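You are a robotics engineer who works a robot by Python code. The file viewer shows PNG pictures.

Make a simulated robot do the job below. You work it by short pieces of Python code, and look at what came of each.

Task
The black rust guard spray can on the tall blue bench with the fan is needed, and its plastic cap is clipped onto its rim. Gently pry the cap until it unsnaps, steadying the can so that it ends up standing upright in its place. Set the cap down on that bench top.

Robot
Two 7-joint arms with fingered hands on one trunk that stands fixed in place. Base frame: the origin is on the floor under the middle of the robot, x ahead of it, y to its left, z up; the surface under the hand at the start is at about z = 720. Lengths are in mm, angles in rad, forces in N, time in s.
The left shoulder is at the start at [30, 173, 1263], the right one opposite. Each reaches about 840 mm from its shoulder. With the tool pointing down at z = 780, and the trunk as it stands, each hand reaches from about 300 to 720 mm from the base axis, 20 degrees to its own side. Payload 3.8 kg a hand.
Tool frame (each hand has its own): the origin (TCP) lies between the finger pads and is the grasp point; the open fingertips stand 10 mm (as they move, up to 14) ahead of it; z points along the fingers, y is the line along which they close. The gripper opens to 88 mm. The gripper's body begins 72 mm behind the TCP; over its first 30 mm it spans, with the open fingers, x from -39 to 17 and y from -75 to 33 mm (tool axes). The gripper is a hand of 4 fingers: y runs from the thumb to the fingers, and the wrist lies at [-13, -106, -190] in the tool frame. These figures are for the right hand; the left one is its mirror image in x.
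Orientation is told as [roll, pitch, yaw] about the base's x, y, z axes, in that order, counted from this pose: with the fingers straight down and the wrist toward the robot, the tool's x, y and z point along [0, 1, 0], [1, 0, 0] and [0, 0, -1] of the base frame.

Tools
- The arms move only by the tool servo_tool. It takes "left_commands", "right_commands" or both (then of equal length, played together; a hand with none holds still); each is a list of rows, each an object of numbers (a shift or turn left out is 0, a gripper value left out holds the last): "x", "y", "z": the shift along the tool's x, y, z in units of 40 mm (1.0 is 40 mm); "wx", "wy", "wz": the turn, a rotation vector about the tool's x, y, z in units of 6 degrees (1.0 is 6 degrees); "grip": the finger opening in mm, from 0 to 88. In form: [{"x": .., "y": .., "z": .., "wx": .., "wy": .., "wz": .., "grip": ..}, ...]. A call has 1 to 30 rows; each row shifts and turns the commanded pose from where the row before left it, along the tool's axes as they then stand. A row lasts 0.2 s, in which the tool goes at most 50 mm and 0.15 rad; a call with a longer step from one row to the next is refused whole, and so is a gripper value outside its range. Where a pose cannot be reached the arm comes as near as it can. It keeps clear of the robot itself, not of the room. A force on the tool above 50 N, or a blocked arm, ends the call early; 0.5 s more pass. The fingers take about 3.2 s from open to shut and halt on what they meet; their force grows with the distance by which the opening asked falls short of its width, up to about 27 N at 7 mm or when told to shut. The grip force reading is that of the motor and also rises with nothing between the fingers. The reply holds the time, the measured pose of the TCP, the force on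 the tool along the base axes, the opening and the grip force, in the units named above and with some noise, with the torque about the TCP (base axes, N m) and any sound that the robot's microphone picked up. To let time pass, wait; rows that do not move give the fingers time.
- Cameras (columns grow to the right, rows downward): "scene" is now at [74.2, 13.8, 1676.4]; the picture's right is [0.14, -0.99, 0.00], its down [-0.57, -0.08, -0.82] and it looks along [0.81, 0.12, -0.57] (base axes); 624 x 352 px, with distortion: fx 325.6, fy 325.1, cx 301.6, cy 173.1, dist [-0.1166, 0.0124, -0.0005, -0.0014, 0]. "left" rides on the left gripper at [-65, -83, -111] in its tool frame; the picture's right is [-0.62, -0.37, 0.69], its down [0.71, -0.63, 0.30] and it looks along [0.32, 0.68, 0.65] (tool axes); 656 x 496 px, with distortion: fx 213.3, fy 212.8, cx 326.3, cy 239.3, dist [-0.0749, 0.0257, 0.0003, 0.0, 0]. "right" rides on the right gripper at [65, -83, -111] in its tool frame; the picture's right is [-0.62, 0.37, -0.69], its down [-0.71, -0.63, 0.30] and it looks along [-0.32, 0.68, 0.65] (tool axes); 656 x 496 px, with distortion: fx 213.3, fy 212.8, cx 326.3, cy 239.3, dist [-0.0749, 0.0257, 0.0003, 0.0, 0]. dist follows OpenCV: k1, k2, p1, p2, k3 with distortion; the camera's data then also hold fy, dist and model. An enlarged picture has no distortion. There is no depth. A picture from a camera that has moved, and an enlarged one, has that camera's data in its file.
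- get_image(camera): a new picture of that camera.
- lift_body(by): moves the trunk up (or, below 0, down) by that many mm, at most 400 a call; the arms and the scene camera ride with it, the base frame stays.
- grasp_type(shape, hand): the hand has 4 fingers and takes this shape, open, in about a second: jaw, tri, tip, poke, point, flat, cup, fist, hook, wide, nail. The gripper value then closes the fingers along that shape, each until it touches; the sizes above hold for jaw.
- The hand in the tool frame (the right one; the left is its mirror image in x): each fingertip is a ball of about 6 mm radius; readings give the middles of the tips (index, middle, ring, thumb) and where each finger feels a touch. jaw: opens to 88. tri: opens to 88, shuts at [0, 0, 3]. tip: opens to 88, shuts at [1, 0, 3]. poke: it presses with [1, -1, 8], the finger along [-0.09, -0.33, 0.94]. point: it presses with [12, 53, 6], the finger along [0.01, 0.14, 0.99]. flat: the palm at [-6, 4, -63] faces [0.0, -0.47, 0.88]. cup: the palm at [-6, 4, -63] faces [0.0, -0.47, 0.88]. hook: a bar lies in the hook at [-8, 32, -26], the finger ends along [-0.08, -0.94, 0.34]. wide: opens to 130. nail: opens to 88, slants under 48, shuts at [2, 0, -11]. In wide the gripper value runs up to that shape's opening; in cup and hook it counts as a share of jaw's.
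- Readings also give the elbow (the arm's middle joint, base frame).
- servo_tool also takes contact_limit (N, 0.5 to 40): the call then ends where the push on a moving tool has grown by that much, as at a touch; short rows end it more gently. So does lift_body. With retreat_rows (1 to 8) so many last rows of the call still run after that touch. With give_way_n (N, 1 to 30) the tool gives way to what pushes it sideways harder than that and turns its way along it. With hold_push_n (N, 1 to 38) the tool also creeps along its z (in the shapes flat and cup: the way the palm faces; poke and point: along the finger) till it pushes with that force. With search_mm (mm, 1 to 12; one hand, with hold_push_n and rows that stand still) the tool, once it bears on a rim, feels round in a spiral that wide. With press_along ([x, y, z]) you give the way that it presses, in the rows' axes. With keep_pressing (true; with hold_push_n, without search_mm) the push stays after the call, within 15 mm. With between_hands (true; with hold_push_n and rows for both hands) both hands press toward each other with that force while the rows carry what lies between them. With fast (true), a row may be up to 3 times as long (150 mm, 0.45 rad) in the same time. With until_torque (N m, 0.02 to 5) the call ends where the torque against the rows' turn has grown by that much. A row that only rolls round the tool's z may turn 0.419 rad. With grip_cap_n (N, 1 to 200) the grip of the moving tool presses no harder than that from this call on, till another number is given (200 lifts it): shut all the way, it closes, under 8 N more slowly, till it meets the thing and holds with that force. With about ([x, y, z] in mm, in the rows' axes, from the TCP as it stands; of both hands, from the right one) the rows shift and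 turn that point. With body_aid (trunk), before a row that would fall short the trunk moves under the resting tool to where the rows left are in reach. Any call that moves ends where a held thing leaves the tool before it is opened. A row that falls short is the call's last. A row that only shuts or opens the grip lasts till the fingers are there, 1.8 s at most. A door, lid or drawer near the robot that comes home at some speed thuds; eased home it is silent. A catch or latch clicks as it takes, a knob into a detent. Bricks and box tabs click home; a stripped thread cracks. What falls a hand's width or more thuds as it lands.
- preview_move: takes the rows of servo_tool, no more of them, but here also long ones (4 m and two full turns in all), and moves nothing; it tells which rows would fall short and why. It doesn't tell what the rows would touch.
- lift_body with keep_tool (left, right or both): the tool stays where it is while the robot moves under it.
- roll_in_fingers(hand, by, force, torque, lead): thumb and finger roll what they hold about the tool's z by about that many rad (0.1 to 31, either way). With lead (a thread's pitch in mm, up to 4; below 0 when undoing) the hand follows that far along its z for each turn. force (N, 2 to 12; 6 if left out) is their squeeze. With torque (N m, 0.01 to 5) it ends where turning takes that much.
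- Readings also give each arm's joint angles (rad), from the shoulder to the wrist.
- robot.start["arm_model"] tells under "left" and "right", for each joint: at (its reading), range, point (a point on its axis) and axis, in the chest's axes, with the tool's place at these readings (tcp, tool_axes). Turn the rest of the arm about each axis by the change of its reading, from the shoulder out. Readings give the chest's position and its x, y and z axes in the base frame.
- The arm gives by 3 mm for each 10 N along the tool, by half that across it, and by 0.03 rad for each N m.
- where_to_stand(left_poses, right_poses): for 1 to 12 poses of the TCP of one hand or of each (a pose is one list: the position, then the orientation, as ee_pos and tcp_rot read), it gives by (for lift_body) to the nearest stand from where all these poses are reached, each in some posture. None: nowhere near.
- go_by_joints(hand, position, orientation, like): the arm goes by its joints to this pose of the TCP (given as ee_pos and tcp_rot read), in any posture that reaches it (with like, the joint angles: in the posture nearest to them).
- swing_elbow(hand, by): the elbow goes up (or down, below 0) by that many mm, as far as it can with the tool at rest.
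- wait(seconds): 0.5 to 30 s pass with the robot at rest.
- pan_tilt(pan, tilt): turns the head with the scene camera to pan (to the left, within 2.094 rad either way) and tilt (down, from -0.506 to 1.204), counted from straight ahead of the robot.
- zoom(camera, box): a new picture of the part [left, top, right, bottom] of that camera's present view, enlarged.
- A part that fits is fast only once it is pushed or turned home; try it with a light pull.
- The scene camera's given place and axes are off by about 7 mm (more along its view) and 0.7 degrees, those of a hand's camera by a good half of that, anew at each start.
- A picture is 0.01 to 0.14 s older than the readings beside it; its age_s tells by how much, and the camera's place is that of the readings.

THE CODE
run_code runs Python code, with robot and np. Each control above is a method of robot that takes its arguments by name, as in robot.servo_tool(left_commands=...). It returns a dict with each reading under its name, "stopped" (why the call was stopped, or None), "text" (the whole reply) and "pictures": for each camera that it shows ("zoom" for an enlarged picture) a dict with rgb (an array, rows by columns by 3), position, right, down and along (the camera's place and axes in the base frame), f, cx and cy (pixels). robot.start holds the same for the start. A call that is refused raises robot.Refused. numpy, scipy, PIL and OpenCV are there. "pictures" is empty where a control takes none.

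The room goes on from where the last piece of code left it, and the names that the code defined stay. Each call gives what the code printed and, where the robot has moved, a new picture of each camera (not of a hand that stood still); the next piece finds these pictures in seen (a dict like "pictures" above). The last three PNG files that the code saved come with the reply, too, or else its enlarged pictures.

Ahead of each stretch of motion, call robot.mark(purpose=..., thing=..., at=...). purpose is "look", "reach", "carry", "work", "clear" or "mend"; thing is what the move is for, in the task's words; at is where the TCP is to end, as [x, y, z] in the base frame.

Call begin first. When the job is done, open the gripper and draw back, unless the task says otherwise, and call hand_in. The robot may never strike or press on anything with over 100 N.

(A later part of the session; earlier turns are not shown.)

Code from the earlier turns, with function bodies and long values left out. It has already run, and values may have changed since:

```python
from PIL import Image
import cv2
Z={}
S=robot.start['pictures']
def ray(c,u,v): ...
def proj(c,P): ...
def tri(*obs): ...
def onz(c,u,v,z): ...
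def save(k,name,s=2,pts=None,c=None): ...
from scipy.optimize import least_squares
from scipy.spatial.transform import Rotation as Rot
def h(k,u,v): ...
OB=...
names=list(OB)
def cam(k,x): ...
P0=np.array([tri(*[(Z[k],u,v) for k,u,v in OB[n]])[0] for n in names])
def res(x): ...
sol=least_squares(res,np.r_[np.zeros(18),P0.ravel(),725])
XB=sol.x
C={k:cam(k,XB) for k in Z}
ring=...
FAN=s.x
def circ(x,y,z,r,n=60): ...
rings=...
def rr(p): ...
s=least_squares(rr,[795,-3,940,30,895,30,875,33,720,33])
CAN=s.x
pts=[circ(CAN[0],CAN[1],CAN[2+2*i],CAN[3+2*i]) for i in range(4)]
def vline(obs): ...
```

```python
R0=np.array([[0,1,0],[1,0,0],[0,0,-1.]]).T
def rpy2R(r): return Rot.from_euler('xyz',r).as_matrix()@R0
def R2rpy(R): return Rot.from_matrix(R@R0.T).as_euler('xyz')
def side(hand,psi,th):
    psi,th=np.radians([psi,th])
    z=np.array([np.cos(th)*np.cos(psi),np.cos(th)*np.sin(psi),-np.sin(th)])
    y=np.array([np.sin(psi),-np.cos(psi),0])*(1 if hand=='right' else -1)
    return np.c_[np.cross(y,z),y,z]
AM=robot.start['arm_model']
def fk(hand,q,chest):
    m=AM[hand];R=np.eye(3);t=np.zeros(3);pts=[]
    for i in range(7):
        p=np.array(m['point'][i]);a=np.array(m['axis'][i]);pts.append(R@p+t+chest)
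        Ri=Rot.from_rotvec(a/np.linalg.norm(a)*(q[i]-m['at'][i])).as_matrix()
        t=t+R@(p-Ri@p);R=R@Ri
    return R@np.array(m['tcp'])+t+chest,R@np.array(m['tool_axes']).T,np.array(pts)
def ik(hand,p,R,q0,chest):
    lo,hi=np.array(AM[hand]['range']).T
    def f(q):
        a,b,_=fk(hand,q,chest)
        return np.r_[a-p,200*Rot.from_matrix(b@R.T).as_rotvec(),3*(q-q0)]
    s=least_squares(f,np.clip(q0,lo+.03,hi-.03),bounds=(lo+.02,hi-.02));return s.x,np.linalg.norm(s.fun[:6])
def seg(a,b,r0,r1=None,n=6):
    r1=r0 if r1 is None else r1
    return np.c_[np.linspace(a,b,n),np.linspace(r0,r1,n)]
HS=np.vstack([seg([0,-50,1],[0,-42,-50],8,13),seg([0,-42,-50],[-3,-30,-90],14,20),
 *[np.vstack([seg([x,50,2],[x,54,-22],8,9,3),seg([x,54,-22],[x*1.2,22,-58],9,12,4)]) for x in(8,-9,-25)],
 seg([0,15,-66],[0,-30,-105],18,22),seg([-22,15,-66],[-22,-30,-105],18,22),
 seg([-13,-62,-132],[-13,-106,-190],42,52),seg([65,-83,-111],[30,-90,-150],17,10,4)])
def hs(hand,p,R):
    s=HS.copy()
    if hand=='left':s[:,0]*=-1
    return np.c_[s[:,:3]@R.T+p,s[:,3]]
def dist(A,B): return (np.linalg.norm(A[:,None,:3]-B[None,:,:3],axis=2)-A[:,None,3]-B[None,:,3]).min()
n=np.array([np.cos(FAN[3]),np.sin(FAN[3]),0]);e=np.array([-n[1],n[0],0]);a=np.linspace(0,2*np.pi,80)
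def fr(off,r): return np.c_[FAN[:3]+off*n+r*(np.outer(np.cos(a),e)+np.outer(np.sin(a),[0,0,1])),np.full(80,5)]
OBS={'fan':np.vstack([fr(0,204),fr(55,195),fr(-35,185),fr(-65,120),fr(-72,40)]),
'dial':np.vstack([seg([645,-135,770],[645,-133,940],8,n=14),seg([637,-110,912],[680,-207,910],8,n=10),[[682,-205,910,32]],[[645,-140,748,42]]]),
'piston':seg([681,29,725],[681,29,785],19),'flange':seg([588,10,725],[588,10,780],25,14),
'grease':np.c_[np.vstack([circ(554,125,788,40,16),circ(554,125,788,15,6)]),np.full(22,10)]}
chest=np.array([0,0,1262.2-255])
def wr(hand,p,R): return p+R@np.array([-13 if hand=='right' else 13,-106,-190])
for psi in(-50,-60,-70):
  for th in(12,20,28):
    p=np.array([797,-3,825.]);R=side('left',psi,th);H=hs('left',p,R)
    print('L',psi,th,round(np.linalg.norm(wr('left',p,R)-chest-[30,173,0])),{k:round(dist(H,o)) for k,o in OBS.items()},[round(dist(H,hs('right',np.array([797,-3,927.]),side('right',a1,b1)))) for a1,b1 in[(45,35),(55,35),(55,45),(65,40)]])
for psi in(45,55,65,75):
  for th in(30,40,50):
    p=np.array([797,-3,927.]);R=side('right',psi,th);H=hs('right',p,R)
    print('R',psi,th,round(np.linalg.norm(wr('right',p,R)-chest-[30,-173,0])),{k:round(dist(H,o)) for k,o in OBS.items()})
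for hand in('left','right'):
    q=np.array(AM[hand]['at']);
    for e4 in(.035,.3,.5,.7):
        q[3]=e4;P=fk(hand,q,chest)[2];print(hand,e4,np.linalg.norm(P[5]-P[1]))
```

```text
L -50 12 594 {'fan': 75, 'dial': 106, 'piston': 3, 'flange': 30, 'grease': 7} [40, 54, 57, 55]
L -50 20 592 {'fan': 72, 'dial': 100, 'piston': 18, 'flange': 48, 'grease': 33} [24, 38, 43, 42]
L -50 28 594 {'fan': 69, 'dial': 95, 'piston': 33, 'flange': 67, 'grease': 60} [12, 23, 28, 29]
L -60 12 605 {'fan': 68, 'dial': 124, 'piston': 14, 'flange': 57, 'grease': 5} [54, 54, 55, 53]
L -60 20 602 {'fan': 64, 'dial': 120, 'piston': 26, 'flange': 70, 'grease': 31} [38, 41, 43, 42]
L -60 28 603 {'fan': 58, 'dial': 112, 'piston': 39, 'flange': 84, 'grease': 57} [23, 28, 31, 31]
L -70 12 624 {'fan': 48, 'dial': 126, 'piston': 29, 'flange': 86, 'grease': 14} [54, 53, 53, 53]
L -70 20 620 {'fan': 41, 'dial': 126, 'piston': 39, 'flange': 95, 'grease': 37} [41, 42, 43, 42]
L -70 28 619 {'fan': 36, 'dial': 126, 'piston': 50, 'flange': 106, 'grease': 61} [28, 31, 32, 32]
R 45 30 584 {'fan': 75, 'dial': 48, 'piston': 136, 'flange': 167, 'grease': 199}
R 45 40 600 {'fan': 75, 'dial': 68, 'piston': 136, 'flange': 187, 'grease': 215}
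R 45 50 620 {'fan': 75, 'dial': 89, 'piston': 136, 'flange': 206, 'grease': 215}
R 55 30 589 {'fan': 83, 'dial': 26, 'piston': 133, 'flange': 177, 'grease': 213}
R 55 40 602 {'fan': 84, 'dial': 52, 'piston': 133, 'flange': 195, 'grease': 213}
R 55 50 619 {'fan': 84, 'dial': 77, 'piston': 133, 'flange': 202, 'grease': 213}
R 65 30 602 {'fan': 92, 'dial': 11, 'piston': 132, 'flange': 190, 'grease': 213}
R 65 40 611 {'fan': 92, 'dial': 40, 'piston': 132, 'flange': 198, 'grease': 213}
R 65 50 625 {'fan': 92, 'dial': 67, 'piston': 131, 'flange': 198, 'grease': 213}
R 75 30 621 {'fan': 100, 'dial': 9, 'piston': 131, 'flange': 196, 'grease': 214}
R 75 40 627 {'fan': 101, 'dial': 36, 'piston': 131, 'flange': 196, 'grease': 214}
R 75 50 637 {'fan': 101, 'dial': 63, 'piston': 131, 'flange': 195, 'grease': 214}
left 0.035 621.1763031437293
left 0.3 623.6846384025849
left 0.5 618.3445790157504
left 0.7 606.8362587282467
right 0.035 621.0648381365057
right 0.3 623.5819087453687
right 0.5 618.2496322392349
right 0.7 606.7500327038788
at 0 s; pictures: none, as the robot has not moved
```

```python
from scipy.interpolate import CubicSpline
RL=side('left',-56,20);RR=side('right',50,37)
GL=np.array([797,-3,828.]);GR=np.array([797,-3,927.])
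PL=np.array([500,-95,747.]);RP=side('right',50,37)
r=robot.where_to_stand(left_poses=[list(GL)+list(R2rpy(RL))],right_poses=[list(GR)+list(R2rpy(RR)),list(GR+[0,0,60])+list(R2rpy(RR)),list(PL)+list(R2rpy(RP))]);print(r['text'])
def bez(P,t):
    P=[np.array(p,float) for p in P]
    while len(P)>1:P=[(1-t)*a+t*b for a,b in zip(P,P[1:])]
    return P[0]
def path(P,Ra,Rb,n,rend=1.0,rstart=0.):
    rv=Rot.from_matrix(Ra.T@Rb).as_rotvec();out=[]
    for i in range(1,n+1):
        u=i/n;t=0.4*u+0.6*(3*u*u-2*u**3)
        out.append((bez(P,t),Ra@Rot.from_rotvec(rv*np.clip((t-rstart)/(rend-rstart),0,1)).as_matrix()))
    return out
def rows(p,R,poses,grip=None):
    out=[]
    for q,Q in poses:
        d=R.T@(q-p)/40;w=np.degrees(Rot.from_matrix(R.T@Q).as_rotvec())/6
        r=dict(zip(['x','y','z','wx','wy','wz'],map(float,np.r_[d,w])))
        if grip is not None:r['grip']=grip
        out.append(r);p,R=q,Q
    return out
def pose(r,hand): return np.array(r[hand+'_ee_pos'],float),rpy2R(r[hand+'_tcp_rot'])
OBS['can']=seg([797,-3,750],[797,-3,915],33,n=12)
pl,Rl=pose(robot.start,'left');pl=pl-[0,0,255];pr,Rr=pose(robot.start,'right')
preL=GL-55*RL[:,2];preR=GR-70*RR[:,2]
TL=path([pl,[600,170,895],preL+[-60,45,22],preL],Rl,RL,18,.9);TR=path([pr,preR-70*RR[:,2],preR],Rr,RR,18,.9)
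for (a,A),(b,B) in zip(TL,TR):
    H=hs('left',a,A);G=hs('right',b,B)
    print(a.round(),{k:round(dist(H,o)) for k,o in OBS.items()},b.round(),{k:round(dist(G,OBS[k])) for k in('dial','fan','can')},round(dist(H,G)))
```

```text
by: None
[549. 285. 892.] {'fan': 130, 'dial': 360, 'piston': 255, 'flange': 268, 'grease': 139, 'can': 300} [ 550. -226. 1092.] {'dial': 159, 'fan': 375, 'can': 300} 400
[556. 271. 892.] {'fan': 122, 'dial': 349, 'piston': 243, 'flange': 257, 'grease': 133, 'can': 287} [ 564. -216. 1086.] {'dial': 148, 'fan': 361, 'can': 284} 380
[565. 255. 892.] {'fan': 111, 'dial': 336, 'piston': 228, 'flange': 244, 'grease': 119, 'can': 271} [ 580. -203. 1078.] {'dial': 136, 'fan': 344, 'can': 264} 358
[576. 236. 891.] {'fan': 101, 'dial': 321, 'piston': 211, 'flange': 231, 'grease': 104, 'can': 251} [ 597. -189. 1070.] {'dial': 121, 'fan': 325, 'can': 243} 333
[588. 217. 890.] {'fan': 90, 'dial': 305, 'piston': 193, 'flange': 209, 'grease': 90, 'can': 229} [ 616. -174. 1061.] {'dial': 108, 'fan': 304, 'can': 221} 308
[603. 197. 888.] {'fan': 70, 'dial': 288, 'piston': 175, 'flange': 186, 'grease': 80, 'can': 206} [ 635. -159. 1051.] {'dial': 96, 'fan': 284, 'can': 198} 284
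[619. 176. 886.] {'fan': 51, 'dial': 268, 'piston': 158, 'flange': 163, 'grease': 74, 'can': 182} [ 653. -143. 1041.] {'dial': 88, 'fan': 264, 'can': 176} 260
[637. 156. 882.] {'fan': 34, 'dial': 243, 'piston': 143, 'flange': 142, 'grease': 71, 'can': 158} [ 671. -128. 1032.] {'dial': 75, 'fan': 246, 'can': 156} 237
[655. 137. 879.] {'fan': 23, 'dial': 220, 'piston': 120, 'flange': 124, 'grease': 69, 'can': 135} [ 688. -114. 1022.] {'dial': 70, 'fan': 230, 'can': 137} 211
[672. 120. 875.] {'fan': 21, 'dial': 199, 'piston': 96, 'flange': 111, 'grease': 72, 'can': 113} [ 703. -101. 1013.] {'dial': 72, 'fan': 214, 'can': 120} 187
[690. 103. 870.] {'fan': 11, 'dial': 182, 'piston': 76, 'flange': 104, 'grease': 81, 'can': 94} [ 716.  -90. 1005.] {'dial': 79, 'fan': 195, 'can': 105} 165
[706.  89. 866.] {'fan': 11, 'dial': 168, 'piston': 61, 'flange': 102, 'grease': 87, 'can': 77} [728. -79. 997.] {'dial': 83, 'fan': 179, 'can': 92} 147
[722.  76. 862.] {'fan': 16, 'dial': 158, 'piston': 50, 'flange': 105, 'grease': 74, 'can': 62} [737. -70. 990.] {'dial': 74, 'fan': 165, 'can': 81} 131
[735.  65. 858.] {'fan': 21, 'dial': 152, 'piston': 46, 'flange': 111, 'grease': 63, 'can': 51} [745. -63. 984.] {'dial': 67, 'fan': 153, 'can': 72} 117
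[746.  56. 854.] {'fan': 25, 'dial': 149, 'piston': 46, 'flange': 109, 'grease': 52, 'can': 43} [751. -57. 979.] {'dial': 60, 'fan': 143, 'can': 64} 107
[756.  49. 851.] {'fan': 27, 'dial': 148, 'piston': 47, 'flange': 103, 'grease': 49, 'can': 35} [756. -52. 975.] {'dial': 58, 'fan': 136, 'can': 58} 96
[763.  44. 849.] {'fan': 30, 'dial': 148, 'piston': 49, 'flange': 99, 'grease': 47, 'can': 31} [759. -48. 971.] {'dial': 57, 'fan': 132, 'can': 53} 86
[768.  40. 847.] {'fan': 33, 'dial': 148, 'piston': 49, 'flange': 96, 'grease': 46, 'can': 28} [761. -46. 969.] {'dial': 56, 'fan': 129, 'can': 49} 80
at 0 s; pictures: scene
```

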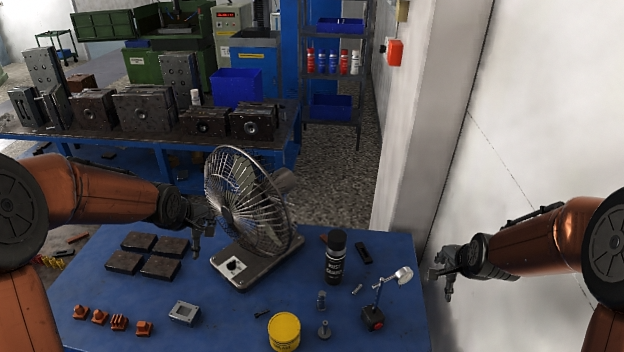

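```python
def wts(hand,p,R):
    return robot.where_to_stand(**{hand+'_poses':[[float(v) for v in list(p)+list(R2rpy(R))]]})['text']
print('L',wts('left',GL,RL));print('R',wts('right',GR,RR));print('R+',wts('right',GR+[0,0,60],RR));print('P',wts('right',PL,RP))
for psi in(-40,-50,-60):
    for th in (15,25):
        print('L',psi,th,wts('left',GL,side('left',psi,th)))
for psi in(40,50,60):
    for th in (20,30,40):
        print('R',psi,th,wts('right',GR,side('right',psi,th)))
```

```text
L by: None
R by: None
R+ by: None
P by: 0.0
L -40 15 by: None
L -40 25 by: None
L -50 15 by: None
L -50 25 by: None
L -60 15 by: None
L -60 25 by: None
R 40 20 by: -200.0
R 40 30 by: -200.0
R 40 40 by: None
R 50 20 by: -200.0
R 50 30 by: -200.0
R 50 40 by: None
R 60 20 by: None
R 60 30 by: None
R 60 40 by: None
at 0 s; pictures: scene
```

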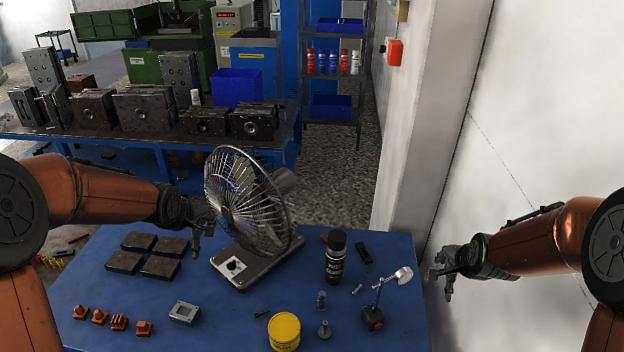

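```python
pl0,Rl=pose(robot.start,'left');pr0,Rr=pose(robot.start,'right')
up=np.array([0,0,265.])
def pv(hand,p,R):
    a,A=(pl0,Rl) if hand=='left' else (pr0,Rr)
    r=robot.preview_move(**{hand+'_commands':rows(a,A,path([a,p+up],A,R,16))})
    return round(np.linalg.norm(wr(hand,p+up,R)-[30,173 if hand=='left' else -173,1262.5])),r['text']
print(pv('left',GL,RL));print(pv('left',GL+[10,0,0],RL));print(pv('left',GL+[20,0,0],RL));print(pv('left',GL+[40,0,0],RL));print(pv('right',GR,RR));print(pv('right',GR+[0,0,60],RR));print(pv('right',GR+[20,0,0],RR))
```

```text
(594, 'every row is in reach\nleft fingertips at the last pose, as now bent (base frame): [[839.0, 20.0, 1097.0], [837.0, 24.0, 1084.0], [833.0, 30.0, 1072.0], [755.0, -33.0, 1093.0]]')
(604, 'every row is in reach\nleft fingertips at the last pose, as now bent (base frame): [[848.0, 20.0, 1097.0], [847.0, 24.0, 1084.0], [843.0, 30.0, 1072.0], [765.0, -33.0, 1093.0]]')
(614, 'every row is in reach\nleft fingertips at the last pose, as now bent (base frame): [[859.0, 20.0, 1098.0], [857.0, 24.0, 1084.0], [853.0, 30.0, 1072.0], [775.0, -33.0, 1093.0]]')
(633, 'left hand would fall short: row 16 (row 16: the arm is stretched; short by 11.0 mm and 0.035 rad; the last pose is in reach with the trunk moved by -50.0 mm; with body_aid the robot looks for a place from which the rows are in reach)\nleft fingertips at the last pose, as now bent (base frame): [[878.0, 20.0, 1098.0], [877.0, 24.0, 1084.0], [873.0, 30.0, 1072.0], [795.0, -33.0, 1093.0]]')
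(596, 'every row is in reach\nright fingertips at the last pose, as now bent (base frame): [[838.0, -30.0, 1194.0], [834.0, -37.0, 1182.0], [827.0, -45.0, 1173.0], [759.0, 30.0, 1191.0]]')
(602, 'every row is in reach\nright fingertips at the last pose, as now bent (base frame): [[838.0, -30.0, 1254.0], [833.0, -37.0, 1242.0], [827.0, -45.0, 1233.0], [759.0, 31.0, 1251.0]]')
(615, 'every row is in reach\nright fingertips at the last pose, as now bent (base frame): [[858.0, -30.0, 1194.0], [854.0, -37.0, 1182.0], [847.0, -45.0, 1173.0], [780.0, 30.0, 1191.0]]')
at 0 s; pictures: scene
```

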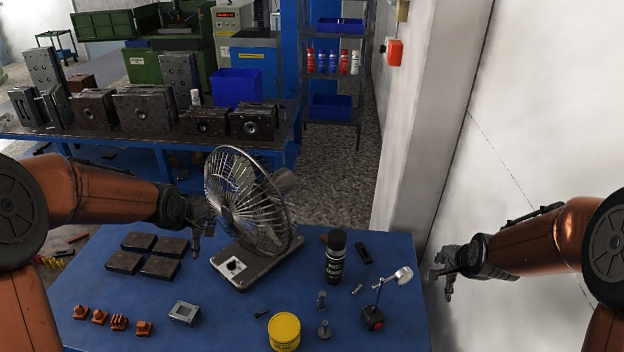

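```python
def show(r,hands=('left','right')):
    print('t',r['time'],'stopped',r['stopped'],'chest',r.get('chest position'))
    for hd in hands:
        print(hd,{k[len(hd)+1:]:v for k,v in r.items() if k.startswith(hd+'_')})
    print({k:v for k,v in r.items() if not k.startswith(('left_','right_','chest','text','pictures','time','stopped','head'))})
robot.mark(purpose='reach',thing='black rust guard spray can',at=[797,-3,828])
r=robot.lift_body(by=-250,keep_tool='right');print(r['text'])
```

```text
time: 4.3
left_ee_pos: [542.9, 293.1, 897.0]
left_tcp_rot: [0.0, 0.001, 0.0]
left_contact_force: [0.6, -0.1, 0.1]
left_torque: [0.0, -0.02, -0.02]
left_width: 87.8
left_grasp_force: 0.1
left_shape: jaw
left_fingertips: [[-5.1, 48.6, 2.2], [9.3, 50.3, 3.1], [23.0, 50.4, 0.4], [-0.1, -49.9, 1.1]]
left_joint angles: [0.147, 0.436, -0.117, 1.831, -0.435, 0.183, 0.047]
left_elbow: [194.3, 294.6, 1263.2]
right_ee_pos: [540.5, -234.0, 1097.3]
right_tcp_rot: [0.001, 0.0, -0.001]
right_contact_force: [0.2, 0.0, 0.3]
right_torque: [0.03, -0.01, 0.0]
right_width: 87.6
right_grasp_force: 0.0
right_shape: jaw
right_fingertips: [[5.3, 48.9, 2.3], [-8.9, 50.1, 3.4], [-22.1, 49.8, 0.0], [0.4, -50.7, 0.9]]
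right_joint angles: [-0.55, 0.265, -0.607, 1.543, -0.202, 0.723, -0.002]
right_elbow: [138.6, -238.6, 1313.6]
trunk travel left (down, up): [-19.0, 571.0]
chest position: [0.2, 0.7, 1013.5]
chest axes: [[1.0, 0.0, -0.0003], [0.0, 1.0, 0.0], [0.0003, 0.0, 1.0]]
head pan, tilt: [0.145, 0.613]
at 4 s; pictures: scene, left
```

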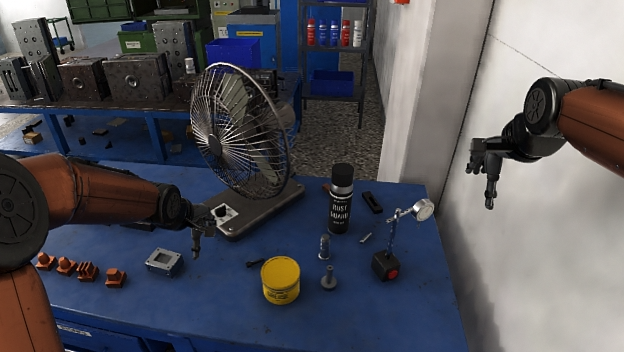

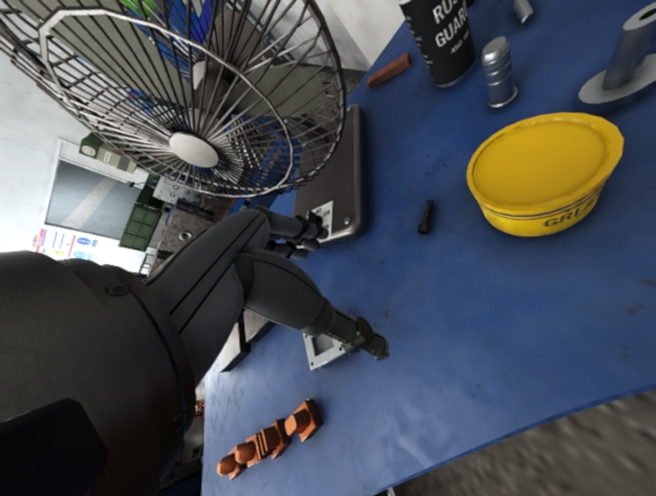

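```python
Z['S2']=seen['scene'];Z['L2']=seen['left']
Z['s4']=robot.zoom(camera='scene',box=[180,55,450,310])['pictures']['zoom']
for k in('S2','L2','s4'):C[k]=cam(k,XB)
allp=pts+[o[:,:3] for k,o in OBS.items() if k!='can']
save('s4','a.png',pts=allp,c=C['s4']);save('L2','b.png',pts=allp,c=C['L2'])
print('hub',tri((C['L2'],194,150),(C['lf'],320,351),(C['S2'],214,145)))
pl,Rl=pose(r,'left');pr,Rr=pose(r,'right')
preL=GL-50*RL[:,2]
TL=path([pl,[560,110,900],[690,25,868],preL],Rl,RL,18,.85);TR=path([pr,preR-70*RR[:,2],preR],Rr,RR,18,.9)
ql=np.array(r['left_joint angles']);qr=np.array(r['right_joint angles']);chest=np.array(r['chest position'])
for (a,A),(b,B) in zip(TL,TR):
    ql,el=ik('left',a,A,ql,chest);qr,er=ik('right',b,B,qr,chest)
    Pl=fk('left',ql,chest)[2];Pr=fk('right',qr,chest)[2]
    H=np.vstack([hs('left',a,A),seg(Pl[3],Pl[5],70,52)]);G=np.vstack([hs('right',b,B),seg(Pr[3],Pr[5],70,52)])
    print(a.round(),{k:round(dist(H,o)) for k,o in OBS.items()},{k:round(dist(G,OBS[k])) for k in('dial','fan','can')},round(dist(H,G)),ql.round(2),qr.round(2))
rowsL=rows(pl,Rl,TL);rowsR=rows(pr,Rr,TR)
print(max(np.linalg.norm([w['wx'],w['wy'],w['wz']])*np.radians(6) for w in rowsL+rowsR))
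print(robot.preview_move(left_commands=rowsL,right_commands=rowsR)['text'])
```

```text
hub (array([788.8, 344.5, 988.5]), [0.5, 1.4, 1.5])
[545. 278. 897.] {'fan': 132, 'dial': 358, 'piston': 253, 'flange': 264, 'grease': 138, 'can': 297} {'dial': 159, 'fan': 375, 'can': 300} 390 [ 0.12  0.44 -0.13  1.85 -0.42  0.16  0.09] [-0.54  0.29 -0.6   1.53 -0.17  0.7   0.02]
[548. 259. 897.] {'fan': 127, 'dial': 344, 'piston': 237, 'flange': 248, 'grease': 127, 'can': 282} {'dial': 149, 'fan': 360, 'can': 284} 368 [ 0.09  0.45 -0.13  1.87 -0.39  0.12  0.13] [-0.52  0.33 -0.59  1.51 -0.13  0.67  0.04]
[553. 236. 897.] {'fan': 122, 'dial': 327, 'piston': 217, 'flange': 229, 'grease': 114, 'can': 263} {'dial': 136, 'fan': 344, 'can': 264} 340 [ 0.06  0.46 -0.13  1.88 -0.35  0.08  0.17] [-0.5   0.38 -0.58  1.49 -0.09  0.63  0.08]
[560. 211. 896.] {'fan': 111, 'dial': 303, 'piston': 196, 'flange': 210, 'grease': 98, 'can': 241} {'dial': 122, 'fan': 324, 'can': 243} 311 [ 0.04  0.48 -0.12  1.89 -0.3   0.03  0.22] [-0.48  0.43 -0.56  1.47 -0.04  0.59  0.12]
[570. 185. 894.] {'fan': 97, 'dial': 279, 'piston': 174, 'flange': 189, 'grease': 86, 'can': 216} {'dial': 108, 'fan': 304, 'can': 221} 282 [ 0.03  0.51 -0.1   1.9  -0.25 -0.03  0.27] [-0.47  0.49 -0.55  1.44  0.01  0.54  0.16]
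[582. 159. 892.] {'fan': 84, 'dial': 255, 'piston': 153, 'flange': 162, 'grease': 81, 'can': 191} {'dial': 96, 'fan': 283, 'can': 198} 255 [ 0.03  0.55 -0.06  1.89 -0.21 -0.09  0.32] [-0.45  0.54 -0.53  1.41  0.07  0.49  0.21]
[597. 134. 889.] {'fan': 74, 'dial': 233, 'piston': 132, 'flange': 135, 'grease': 78, 'can': 165} {'dial': 88, 'fan': 264, 'can': 176} 231 [ 0.04  0.61 -0.01  1.86 -0.17 -0.16  0.37] [-0.43  0.6  -0.51  1.38  0.12  0.44  0.27]
[614. 112. 885.] {'fan': 67, 'dial': 205, 'piston': 114, 'flange': 112, 'grease': 74, 'can': 140} {'dial': 76, 'fan': 246, 'can': 156} 207 [ 0.06  0.67  0.05  1.83 -0.14 -0.23  0.43] [-0.42  0.65 -0.5   1.35  0.17  0.38  0.32]
[633.  92. 881.] {'fan': 62, 'dial': 178, 'piston': 99, 'flange': 93, 'grease': 72, 'can': 115} {'dial': 70, 'fan': 230, 'can': 137} 182 [ 0.09  0.74  0.1   1.78 -0.12 -0.3   0.48] [-0.41  0.71 -0.49  1.32  0.22  0.32  0.38]
[653.  75. 876.] {'fan': 53, 'dial': 156, 'piston': 84, 'flange': 81, 'grease': 79, 'can': 91} {'dial': 72, 'fan': 214, 'can': 120} 161 [ 0.12  0.82  0.16  1.72 -0.12 -0.36  0.54] [-0.4   0.76 -0.48  1.3   0.26  0.27  0.44]
[673.  61. 871.] {'fan': 48, 'dial': 139, 'piston': 71, 'flange': 78, 'grease': 89, 'can': 70} {'dial': 79, 'fan': 195, 'can': 105} 143 [ 0.15  0.91  0.22  1.65 -0.12 -0.42  0.59] [-0.4   0.8  -0.47  1.28  0.31  0.21  0.49]
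[692.  51. 866.] {'fan': 48, 'dial': 129, 'piston': 57, 'flange': 82, 'grease': 81, 'can': 52} {'dial': 83, 'fan': 179, 'can': 92} 128 [ 0.18  0.99  0.27  1.57 -0.14 -0.46  0.64] [-0.39  0.84 -0.46  1.26  0.35  0.15  0.54]
[711.  43. 861.] {'fan': 48, 'dial': 124, 'piston': 50, 'flange': 91, 'grease': 66, 'can': 38} {'dial': 74, 'fan': 165, 'can': 81} 116 [ 0.2   1.07  0.32  1.48 -0.16 -0.5   0.69] [-0.39  0.88 -0.45  1.25  0.4   0.09  0.58]
[728.  38. 857.] {'fan': 47, 'dial': 125, 'piston': 47, 'flange': 96, 'grease': 53, 'can': 29} {'dial': 67, 'fan': 153, 'can': 72} 107 [ 0.22  1.15  0.37  1.4  -0.19 -0.52  0.74] [-0.39  0.91 -0.43  1.24  0.44  0.04  0.62]
[742.  36. 853.] {'fan': 43, 'dial': 130, 'piston': 46, 'flange': 91, 'grease': 49, 'can': 23} {'dial': 60, 'fan': 143, 'can': 64} 96 [ 0.22  1.21  0.39  1.31 -0.21 -0.5   0.76] [-0.38  0.94 -0.42  1.23  0.47 -0.01  0.65]
[754.  35. 850.] {'fan': 39, 'dial': 137, 'piston': 47, 'flange': 92, 'grease': 48, 'can': 21} {'dial': 58, 'fan': 136, 'can': 58} 87 [ 0.21  1.25  0.39  1.23 -0.23 -0.45  0.76] [-0.39  0.96 -0.43  1.21  0.48 -0.01  0.67]
[764.  35. 847.] {'fan': 37, 'dial': 143, 'piston': 48, 'flange': 92, 'grease': 46, 'can': 22} {'dial': 57, 'fan': 132, 'can': 53} 80 [ 0.2   1.28  0.4   1.16 -0.25 -0.42  0.77] [-0.39  0.98 -0.44  1.19  0.49 -0.01  0.67]
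[771.  36. 845.] {'fan': 36, 'dial': 146, 'piston': 49, 'flange': 93, 'grease': 45, 'can': 25} {'dial': 56, 'fan': 129, 'can': 49} 76 [ 0.2   1.3   0.41  1.11 -0.26 -0.39  0.78] [-0.39  1.   -0.44  1.17  0.49 -0.    0.68]
0.11368090685238555
every row is in reach
left fingertips at the last pose, as now bent (base frame): [[813.0, 61.0, 850.0], [812.0, 65.0, 836.0], [808.0, 71.0, 824.0], [730.0, 8.0, 845.0]]
right fingertips at the last pose, as now bent (base frame): [[802.0, -74.0, 971.0], [797.0, -80.0, 959.0], [791.0, -88.0, 950.0], [723.0, -13.0, 968.0]]
at 4 s; pictures: scene, a.png, b.png
```

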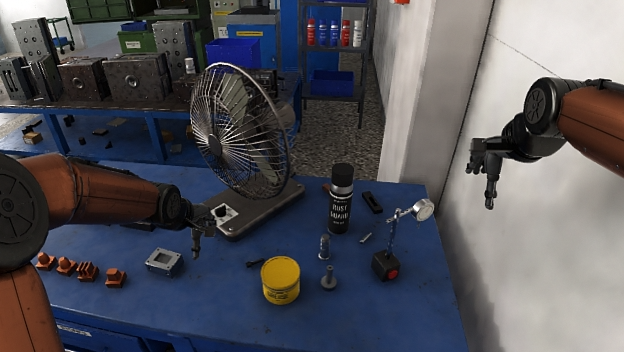

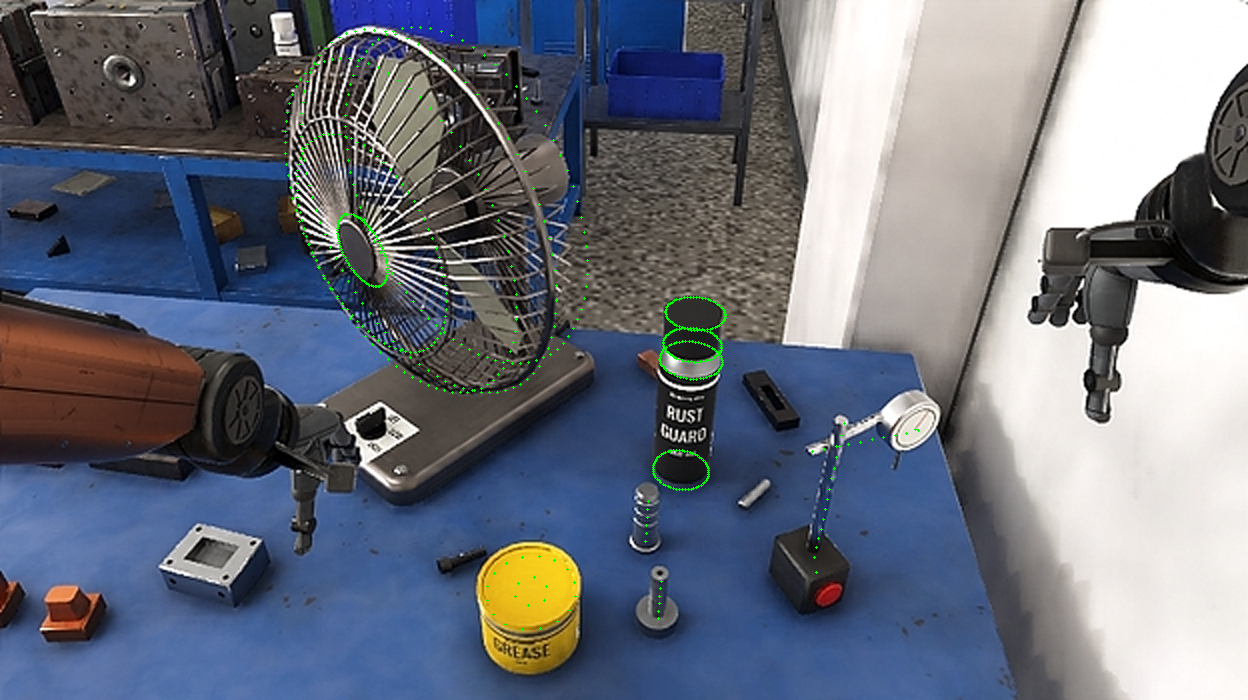

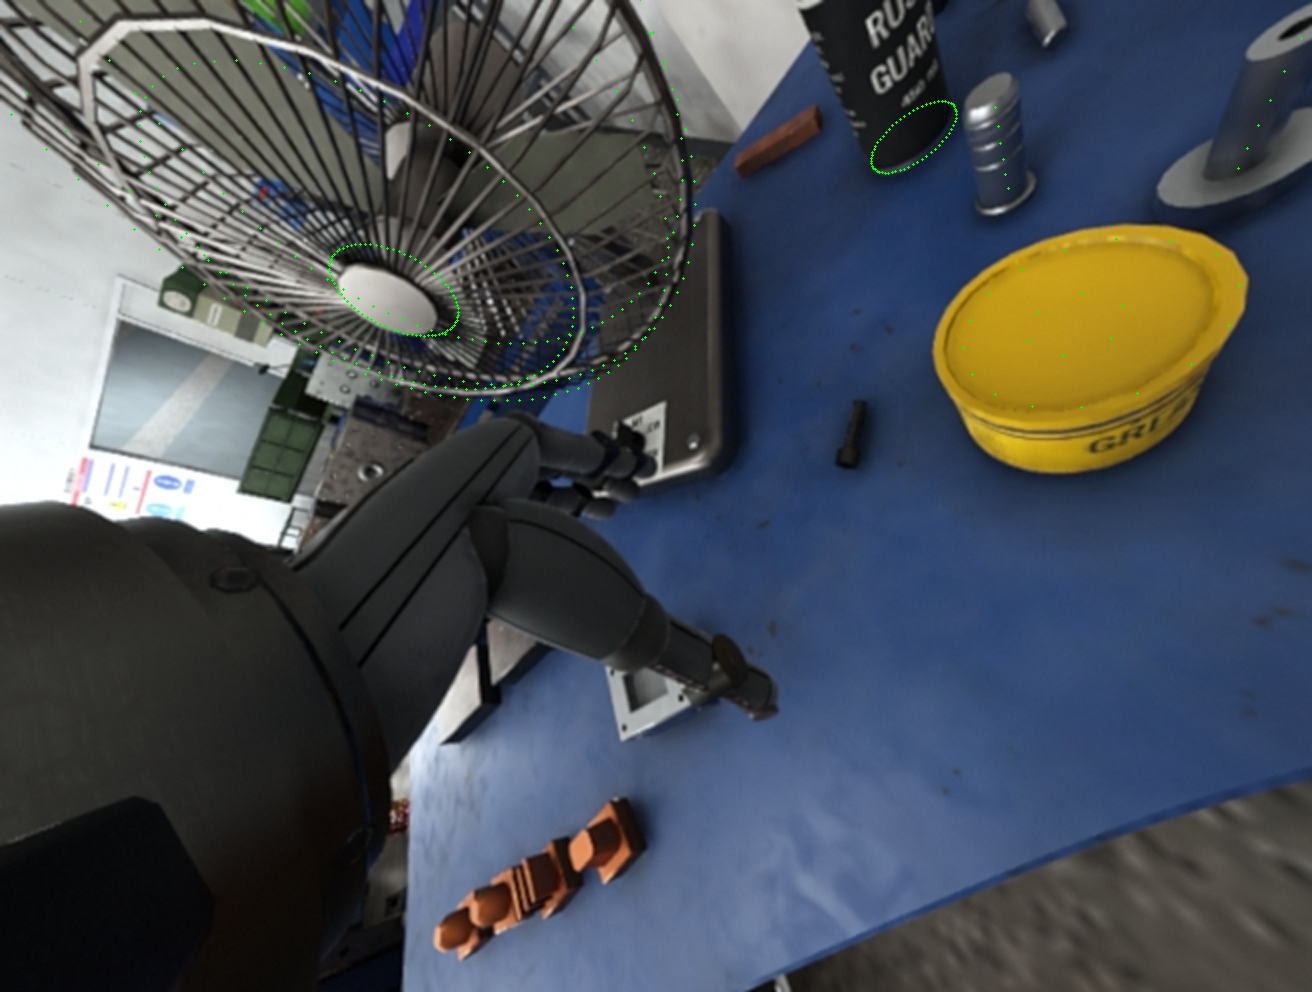

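```python
robot.mark(purpose='reach',thing='black rust guard spray can',at=[797,-3,828])
r=robot.servo_tool(left_commands=rowsL,right_commands=rowsR);print(r['text'])
print(preL,R2rpy(RL),preR,R2rpy(RR))
```

```text
time: 8.4
left_ee_pos: [770.7, 36.7, 845.5]
left_tcp_rot: [-1.224, 0.001, 0.59]
left_contact_force: [0.5, -0.8, -0.5]
left_torque: [0.0, -0.01, -0.01]
left_width: 87.8
left_grasp_force: 0.2
left_shape: jaw
left_fingertips: [[-5.1, 48.6, 2.2], [9.3, 50.3, 3.1], [23.0, 50.4, 0.4], [-0.1, -49.9, 1.1]]
left_joint angles: [0.213, 1.3, 0.426, 1.112, -0.274, -0.38, 0.77]
left_elbow: [346.1, 242.9, 1044.3]
right_ee_pos: [761.5, -44.9, 967.5]
right_tcp_rot: [0.918, -0.001, -0.697]
right_contact_force: [0.7, -1.0, -0.7]
right_torque: [0.01, 0.0, -0.02]
right_width: 87.6
right_grasp_force: 0.1
right_shape: jaw
right_fingertips: [[5.3, 48.9, 2.3], [-8.9, 50.1, 3.4], [-22.1, 49.8, 0.0], [0.4, -50.7, 0.9]]
right_joint angles: [-0.403, 1.0, -0.461, 1.171, 0.485, 0.007, 0.696]
right_elbow: [302.5, -131.9, 1184.5]
left joints allow a turn about the tool's z of: [1.047, -1.222]
right joints allow a turn about the tool's z of: [0.873, -0.873]
trunk travel left (down, up): [-19.0, 571.0]
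chest position: [0.6, 0.2, 1012.3]
chest axes: [[1.0, 0.0, -0.0004], [0.0, 1.0, 0.0], [0.0004, 0.0, 1.0]]
head pan, tilt: [0.145, 0.613]
[770.72652775  35.95202446 845.10100717] [-1.22173048  0.          0.59341195] [761.06528926 -45.82532062 969.12705162] [ 0.9250245  0.        -0.6981317]
at 8 s; pictures: scene, right, left
```

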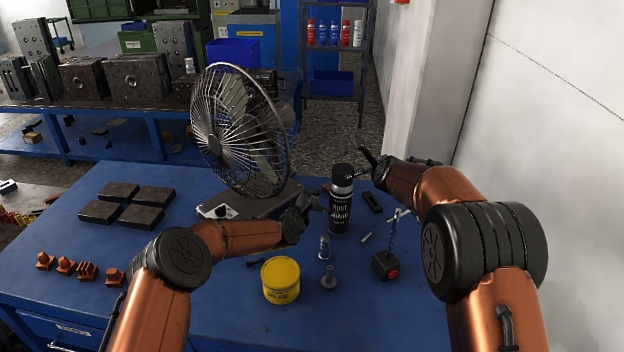

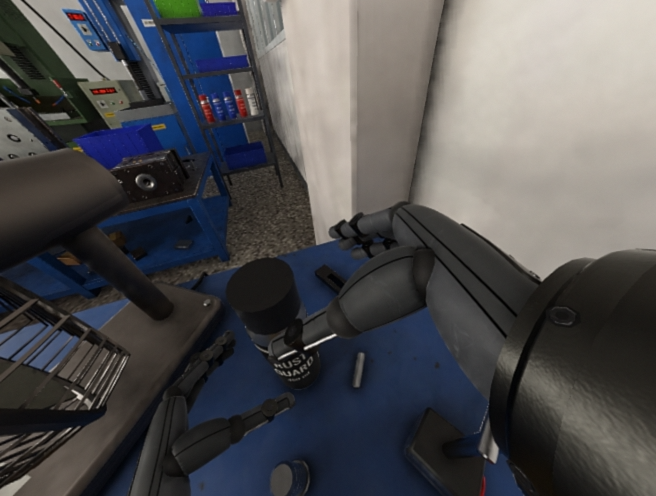

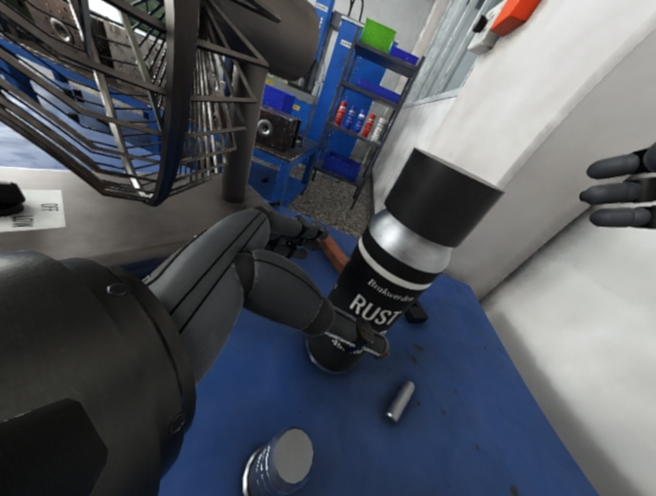

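```python
Z['l5']=robot.zoom(camera='left',box=[290,130,530,390])['pictures']['zoom']
Z['r5']=robot.zoom(camera='right',box=[190,210,380,420])['pictures']['zoom']
Z['L5']=seen['left']
def tips(r,hand):
    p,R=pose(r,hand);return np.array(r[hand+'_fingertips'])@R.T+p
tp=[tips(r,'left'),tips(r,'right')]
save('l5','a.png',pts=pts+tp);save('r5','b.png',pts=pts+tp);save('L5','c.png',pts=pts+tp)
```

```text
at 8 s; pictures: a.png, b.png, c.png
```

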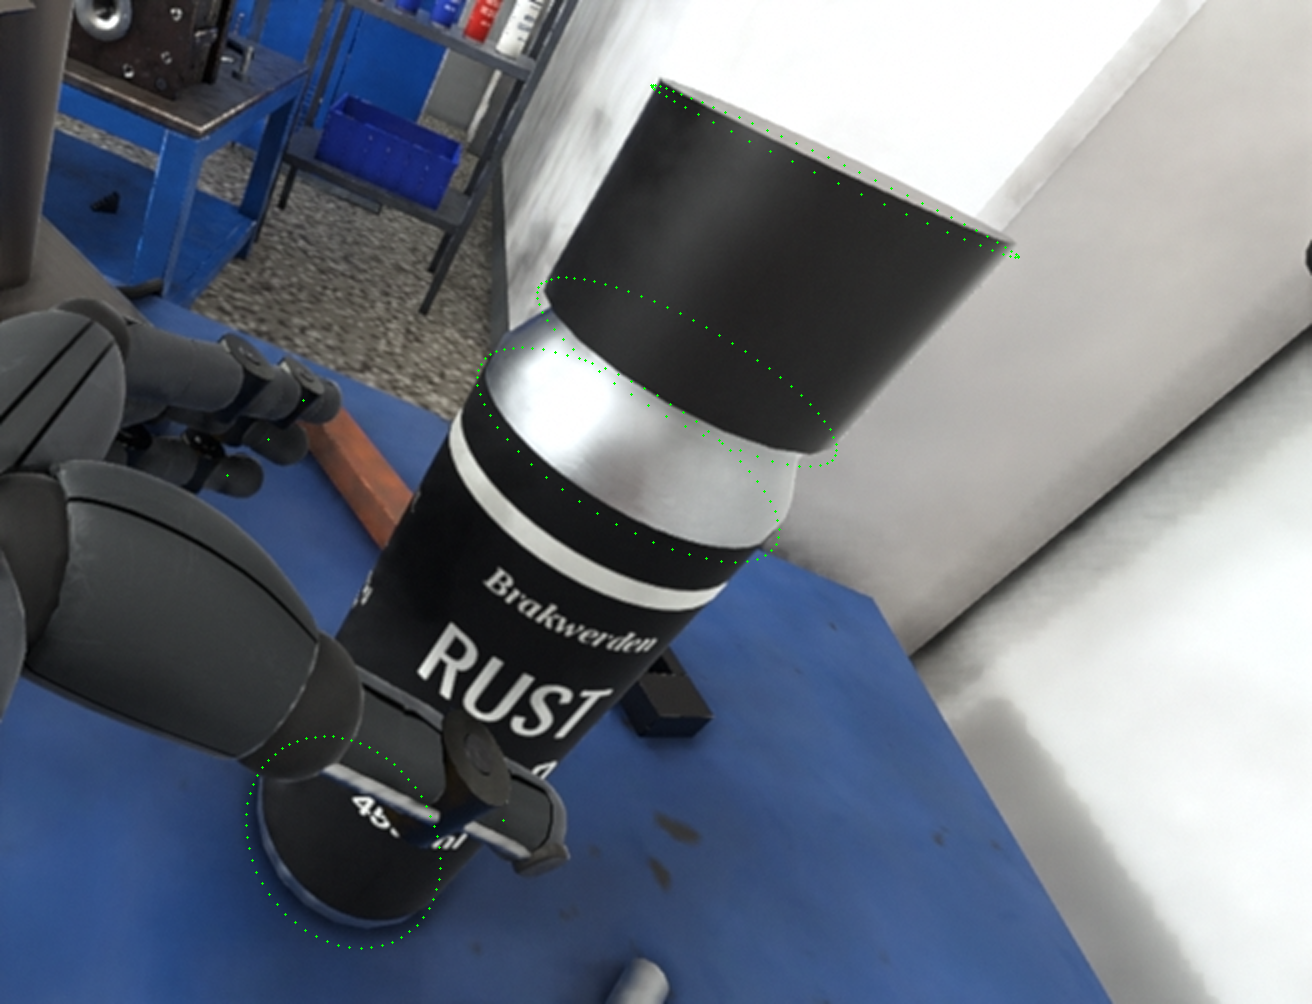

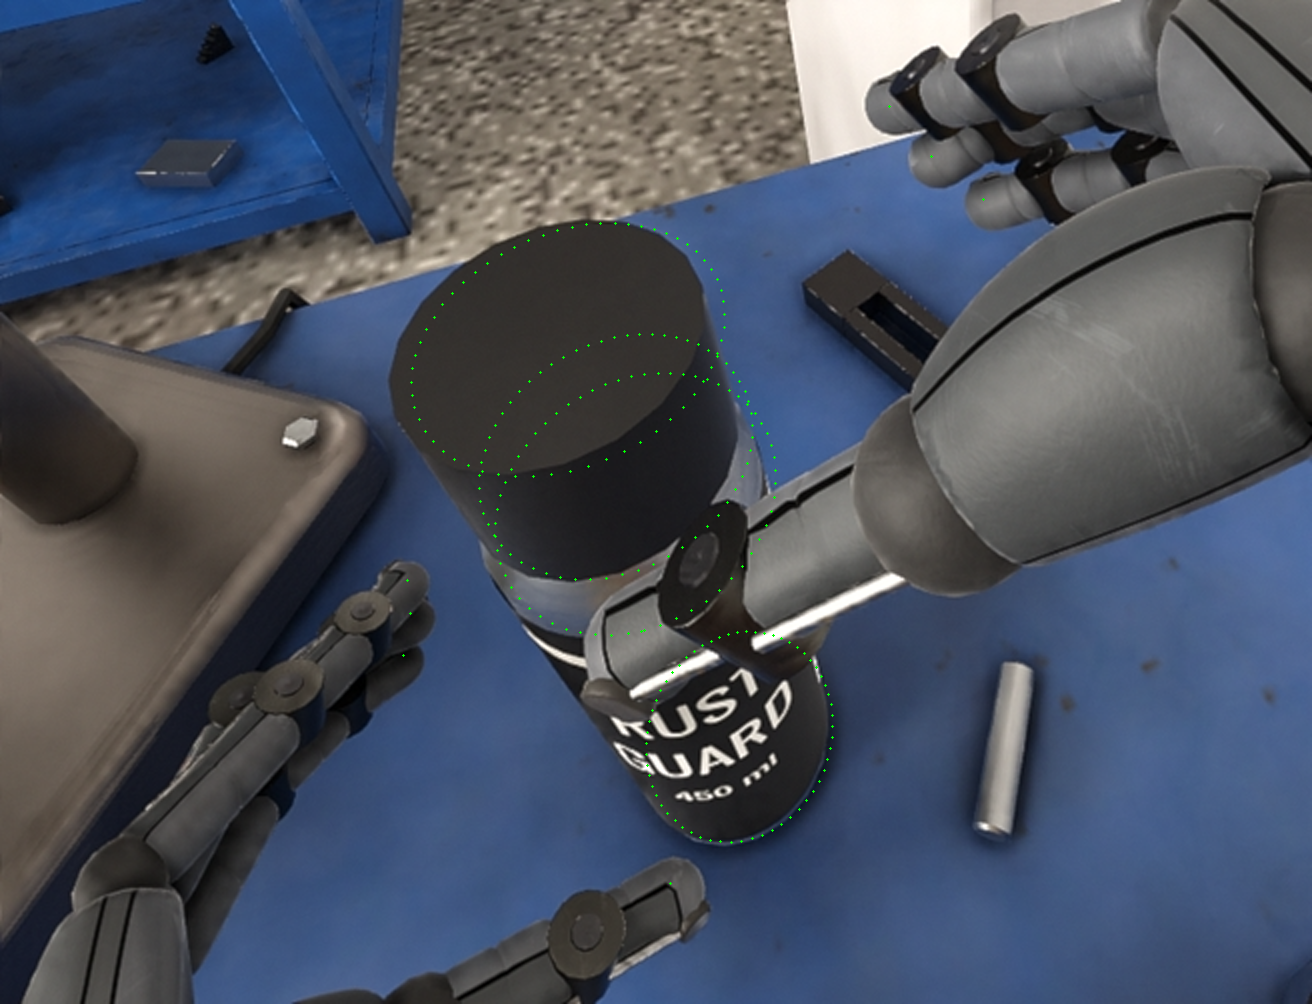

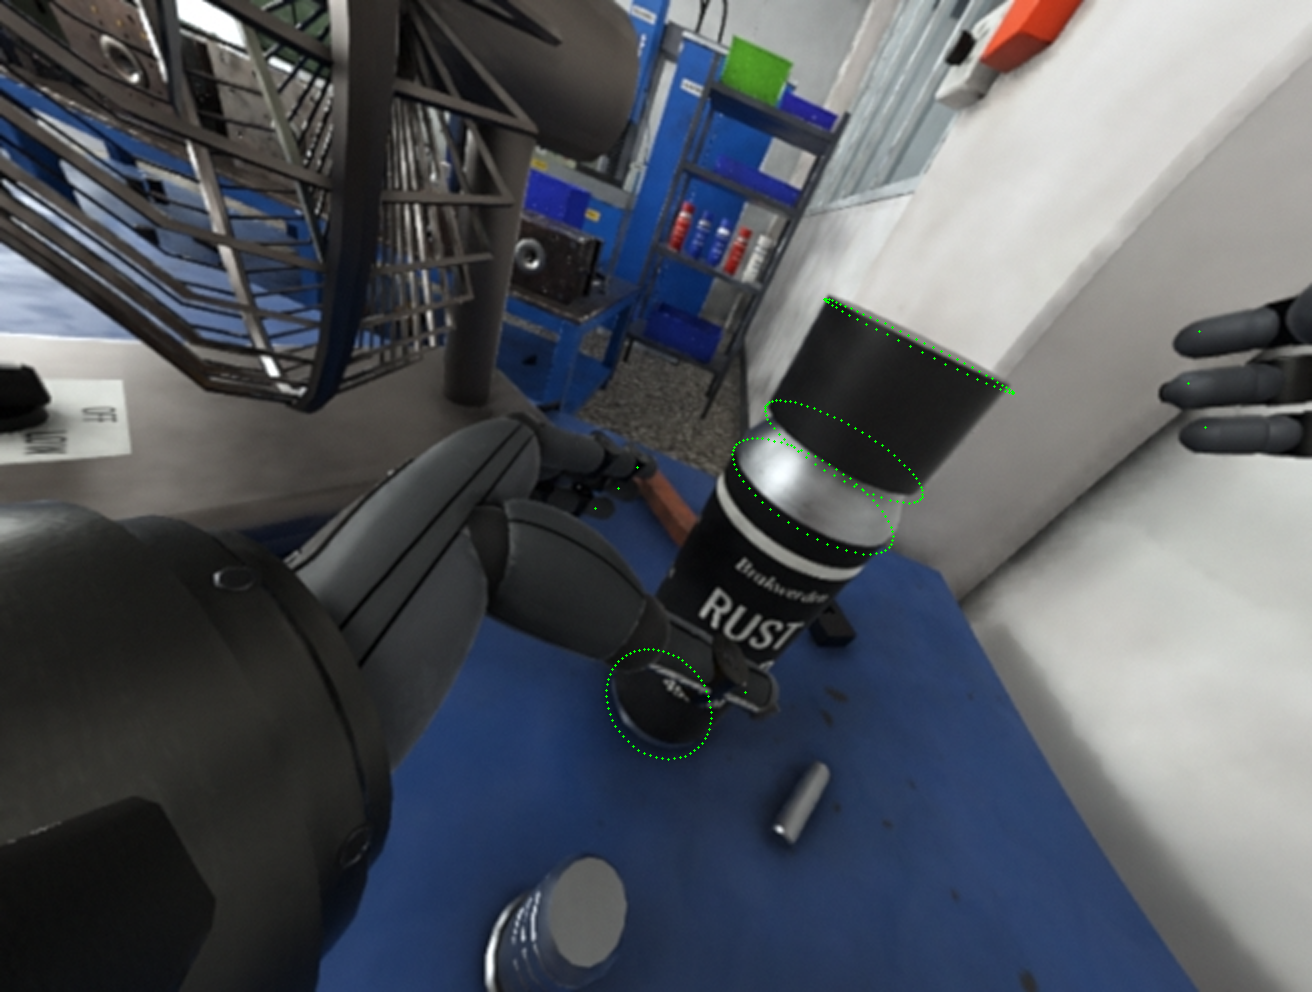

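```python
rg={'top':{'r5':[(389,380),(600,219),(706,305),(490,475),(440,278),(640,425),(680,250),(420,445)],'l5':[(660,79),(1016,243)]},
'capb':{'r5':[(575,580),(510,562),(735,440)],'l5':[(545,290),(700,420),(600,355),(815,455),(835,440)]},
'sh':{'l5':[(487,372),(600,495),(720,547),(530,440)],'r5':[(560,632),(510,590)]}}
def rr(p):
    out=[]
    for i,n in enumerate(rg):
        for k in rg[n]:
            uv=proj(Z[k],circ(p[0],p[1],p[2+2*i],p[3+2*i],3000))
            for u,v in rg[n][k]: out.append(np.linalg.norm(uv-[u/2,v/2],axis=1).min())
    out.append((p[3]-p[5])*5);return out
s=least_squares(rr,[798,0,939,30,900,30,880,32.5],diff_step=None,x_scale=1.0,method='trf',jac='3-point');print(s.x.round(1),s.cost)
CX=np.clip(s.x[:2],[795,-4],[803,3])
GL=np.r_[CX+2*np.array([np.cos(np.radians(-56)),np.sin(np.radians(-56))]),828.]
cmd={'left':(preL,RL),'right':(preR,RR)}
def go(L=None,R_=None,gl=None,gr=None,**kw):
    a={}
    if L is not None:a['left_commands']=rows(*cmd['left'],L,gl)
    if R_ is not None:a['right_commands']=rows(*cmd['right'],R_,gr)
    r=robot.servo_tool(**a,**kw)
    for hd,T in(('left',L),('right',R_)):
        if T is not None: cmd[hd]=T[-1] if r['stopped'] is None else pose(r,hd)
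    return r
robot.mark(purpose='reach',thing='black rust guard spray can',at=[float(v) for v in GL])
r=go(L=path([preL,GL-25*RL[:,2],GL],RL,RL,6));show(r,['left']);print(GL)
```

```text
[ 7.974e+02 -6.000e-01  9.405e+02  3.000e+01  9.019e+02  2.990e+01
  8.825e+02  3.160e+01] 58.96510092302327
t 10.2 stopped None chest [0.6, 0.2, 1012.3]
left {'ee_pos': [798.5, -1.9, 827.3], 'tcp_rot': [-1.222, 0.001, 0.59], 'contact_force': [0.6, 0.2, 0.0], 'torque': [0.0, 0.0, -0.05], 'width': 87.8, 'grasp_force': 0.0, 'shape': 'jaw', 'fingertips': [[-5.1, 48.6, 2.2], [9.3, 50.3, 3.1], [23.0, 50.4, 0.4], [-0.1, -49.9, 1.1]], 'joint angles': [0.103, 1.478, 0.424, 0.796, -0.262, -0.267, 0.766], 'elbow': [356.8, 187.8, 1005.0]}
{"left joints allow a turn about the tool's z of": [0.524, -0.698], 'trunk travel left (down, up)': [-19.0, 571.0]}
[798.48554206  -2.30576685 828.        ]
at 10 s; pictures: scene, left
```

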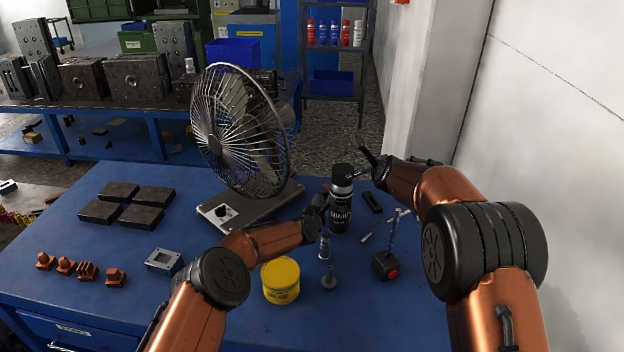

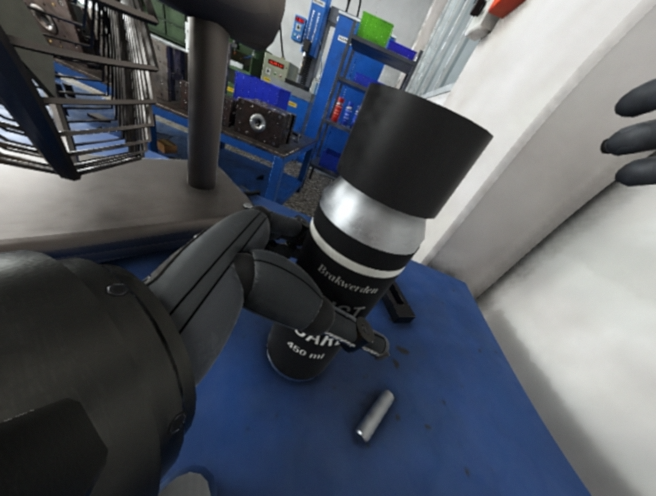

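```python
Z['r6']=robot.zoom(camera='right',box=[170,230,380,470])['pictures']['zoom']
pts=[circ(CX[0],CX[1],z,rad) for z,rad in[(940.5,30),(902,30),(828,32)]]
save('r6','a.png',pts=pts+[tips(r,'left')])
print(tips(r,'left'), np.linalg.norm(tips(r,'left')[:,:2]-CX,axis=1))
```

```text
[[841.00708919  21.97504985 831.29241321]
 [840.14066171  26.29977498 817.45022928]
 [836.19710622  32.34784127 805.49785445]
 [757.6300067  -30.54995277 827.06793506]] [49.15518469 50.55431465 50.95557095 49.73113986]
at 10 s; pictures: a.png
```

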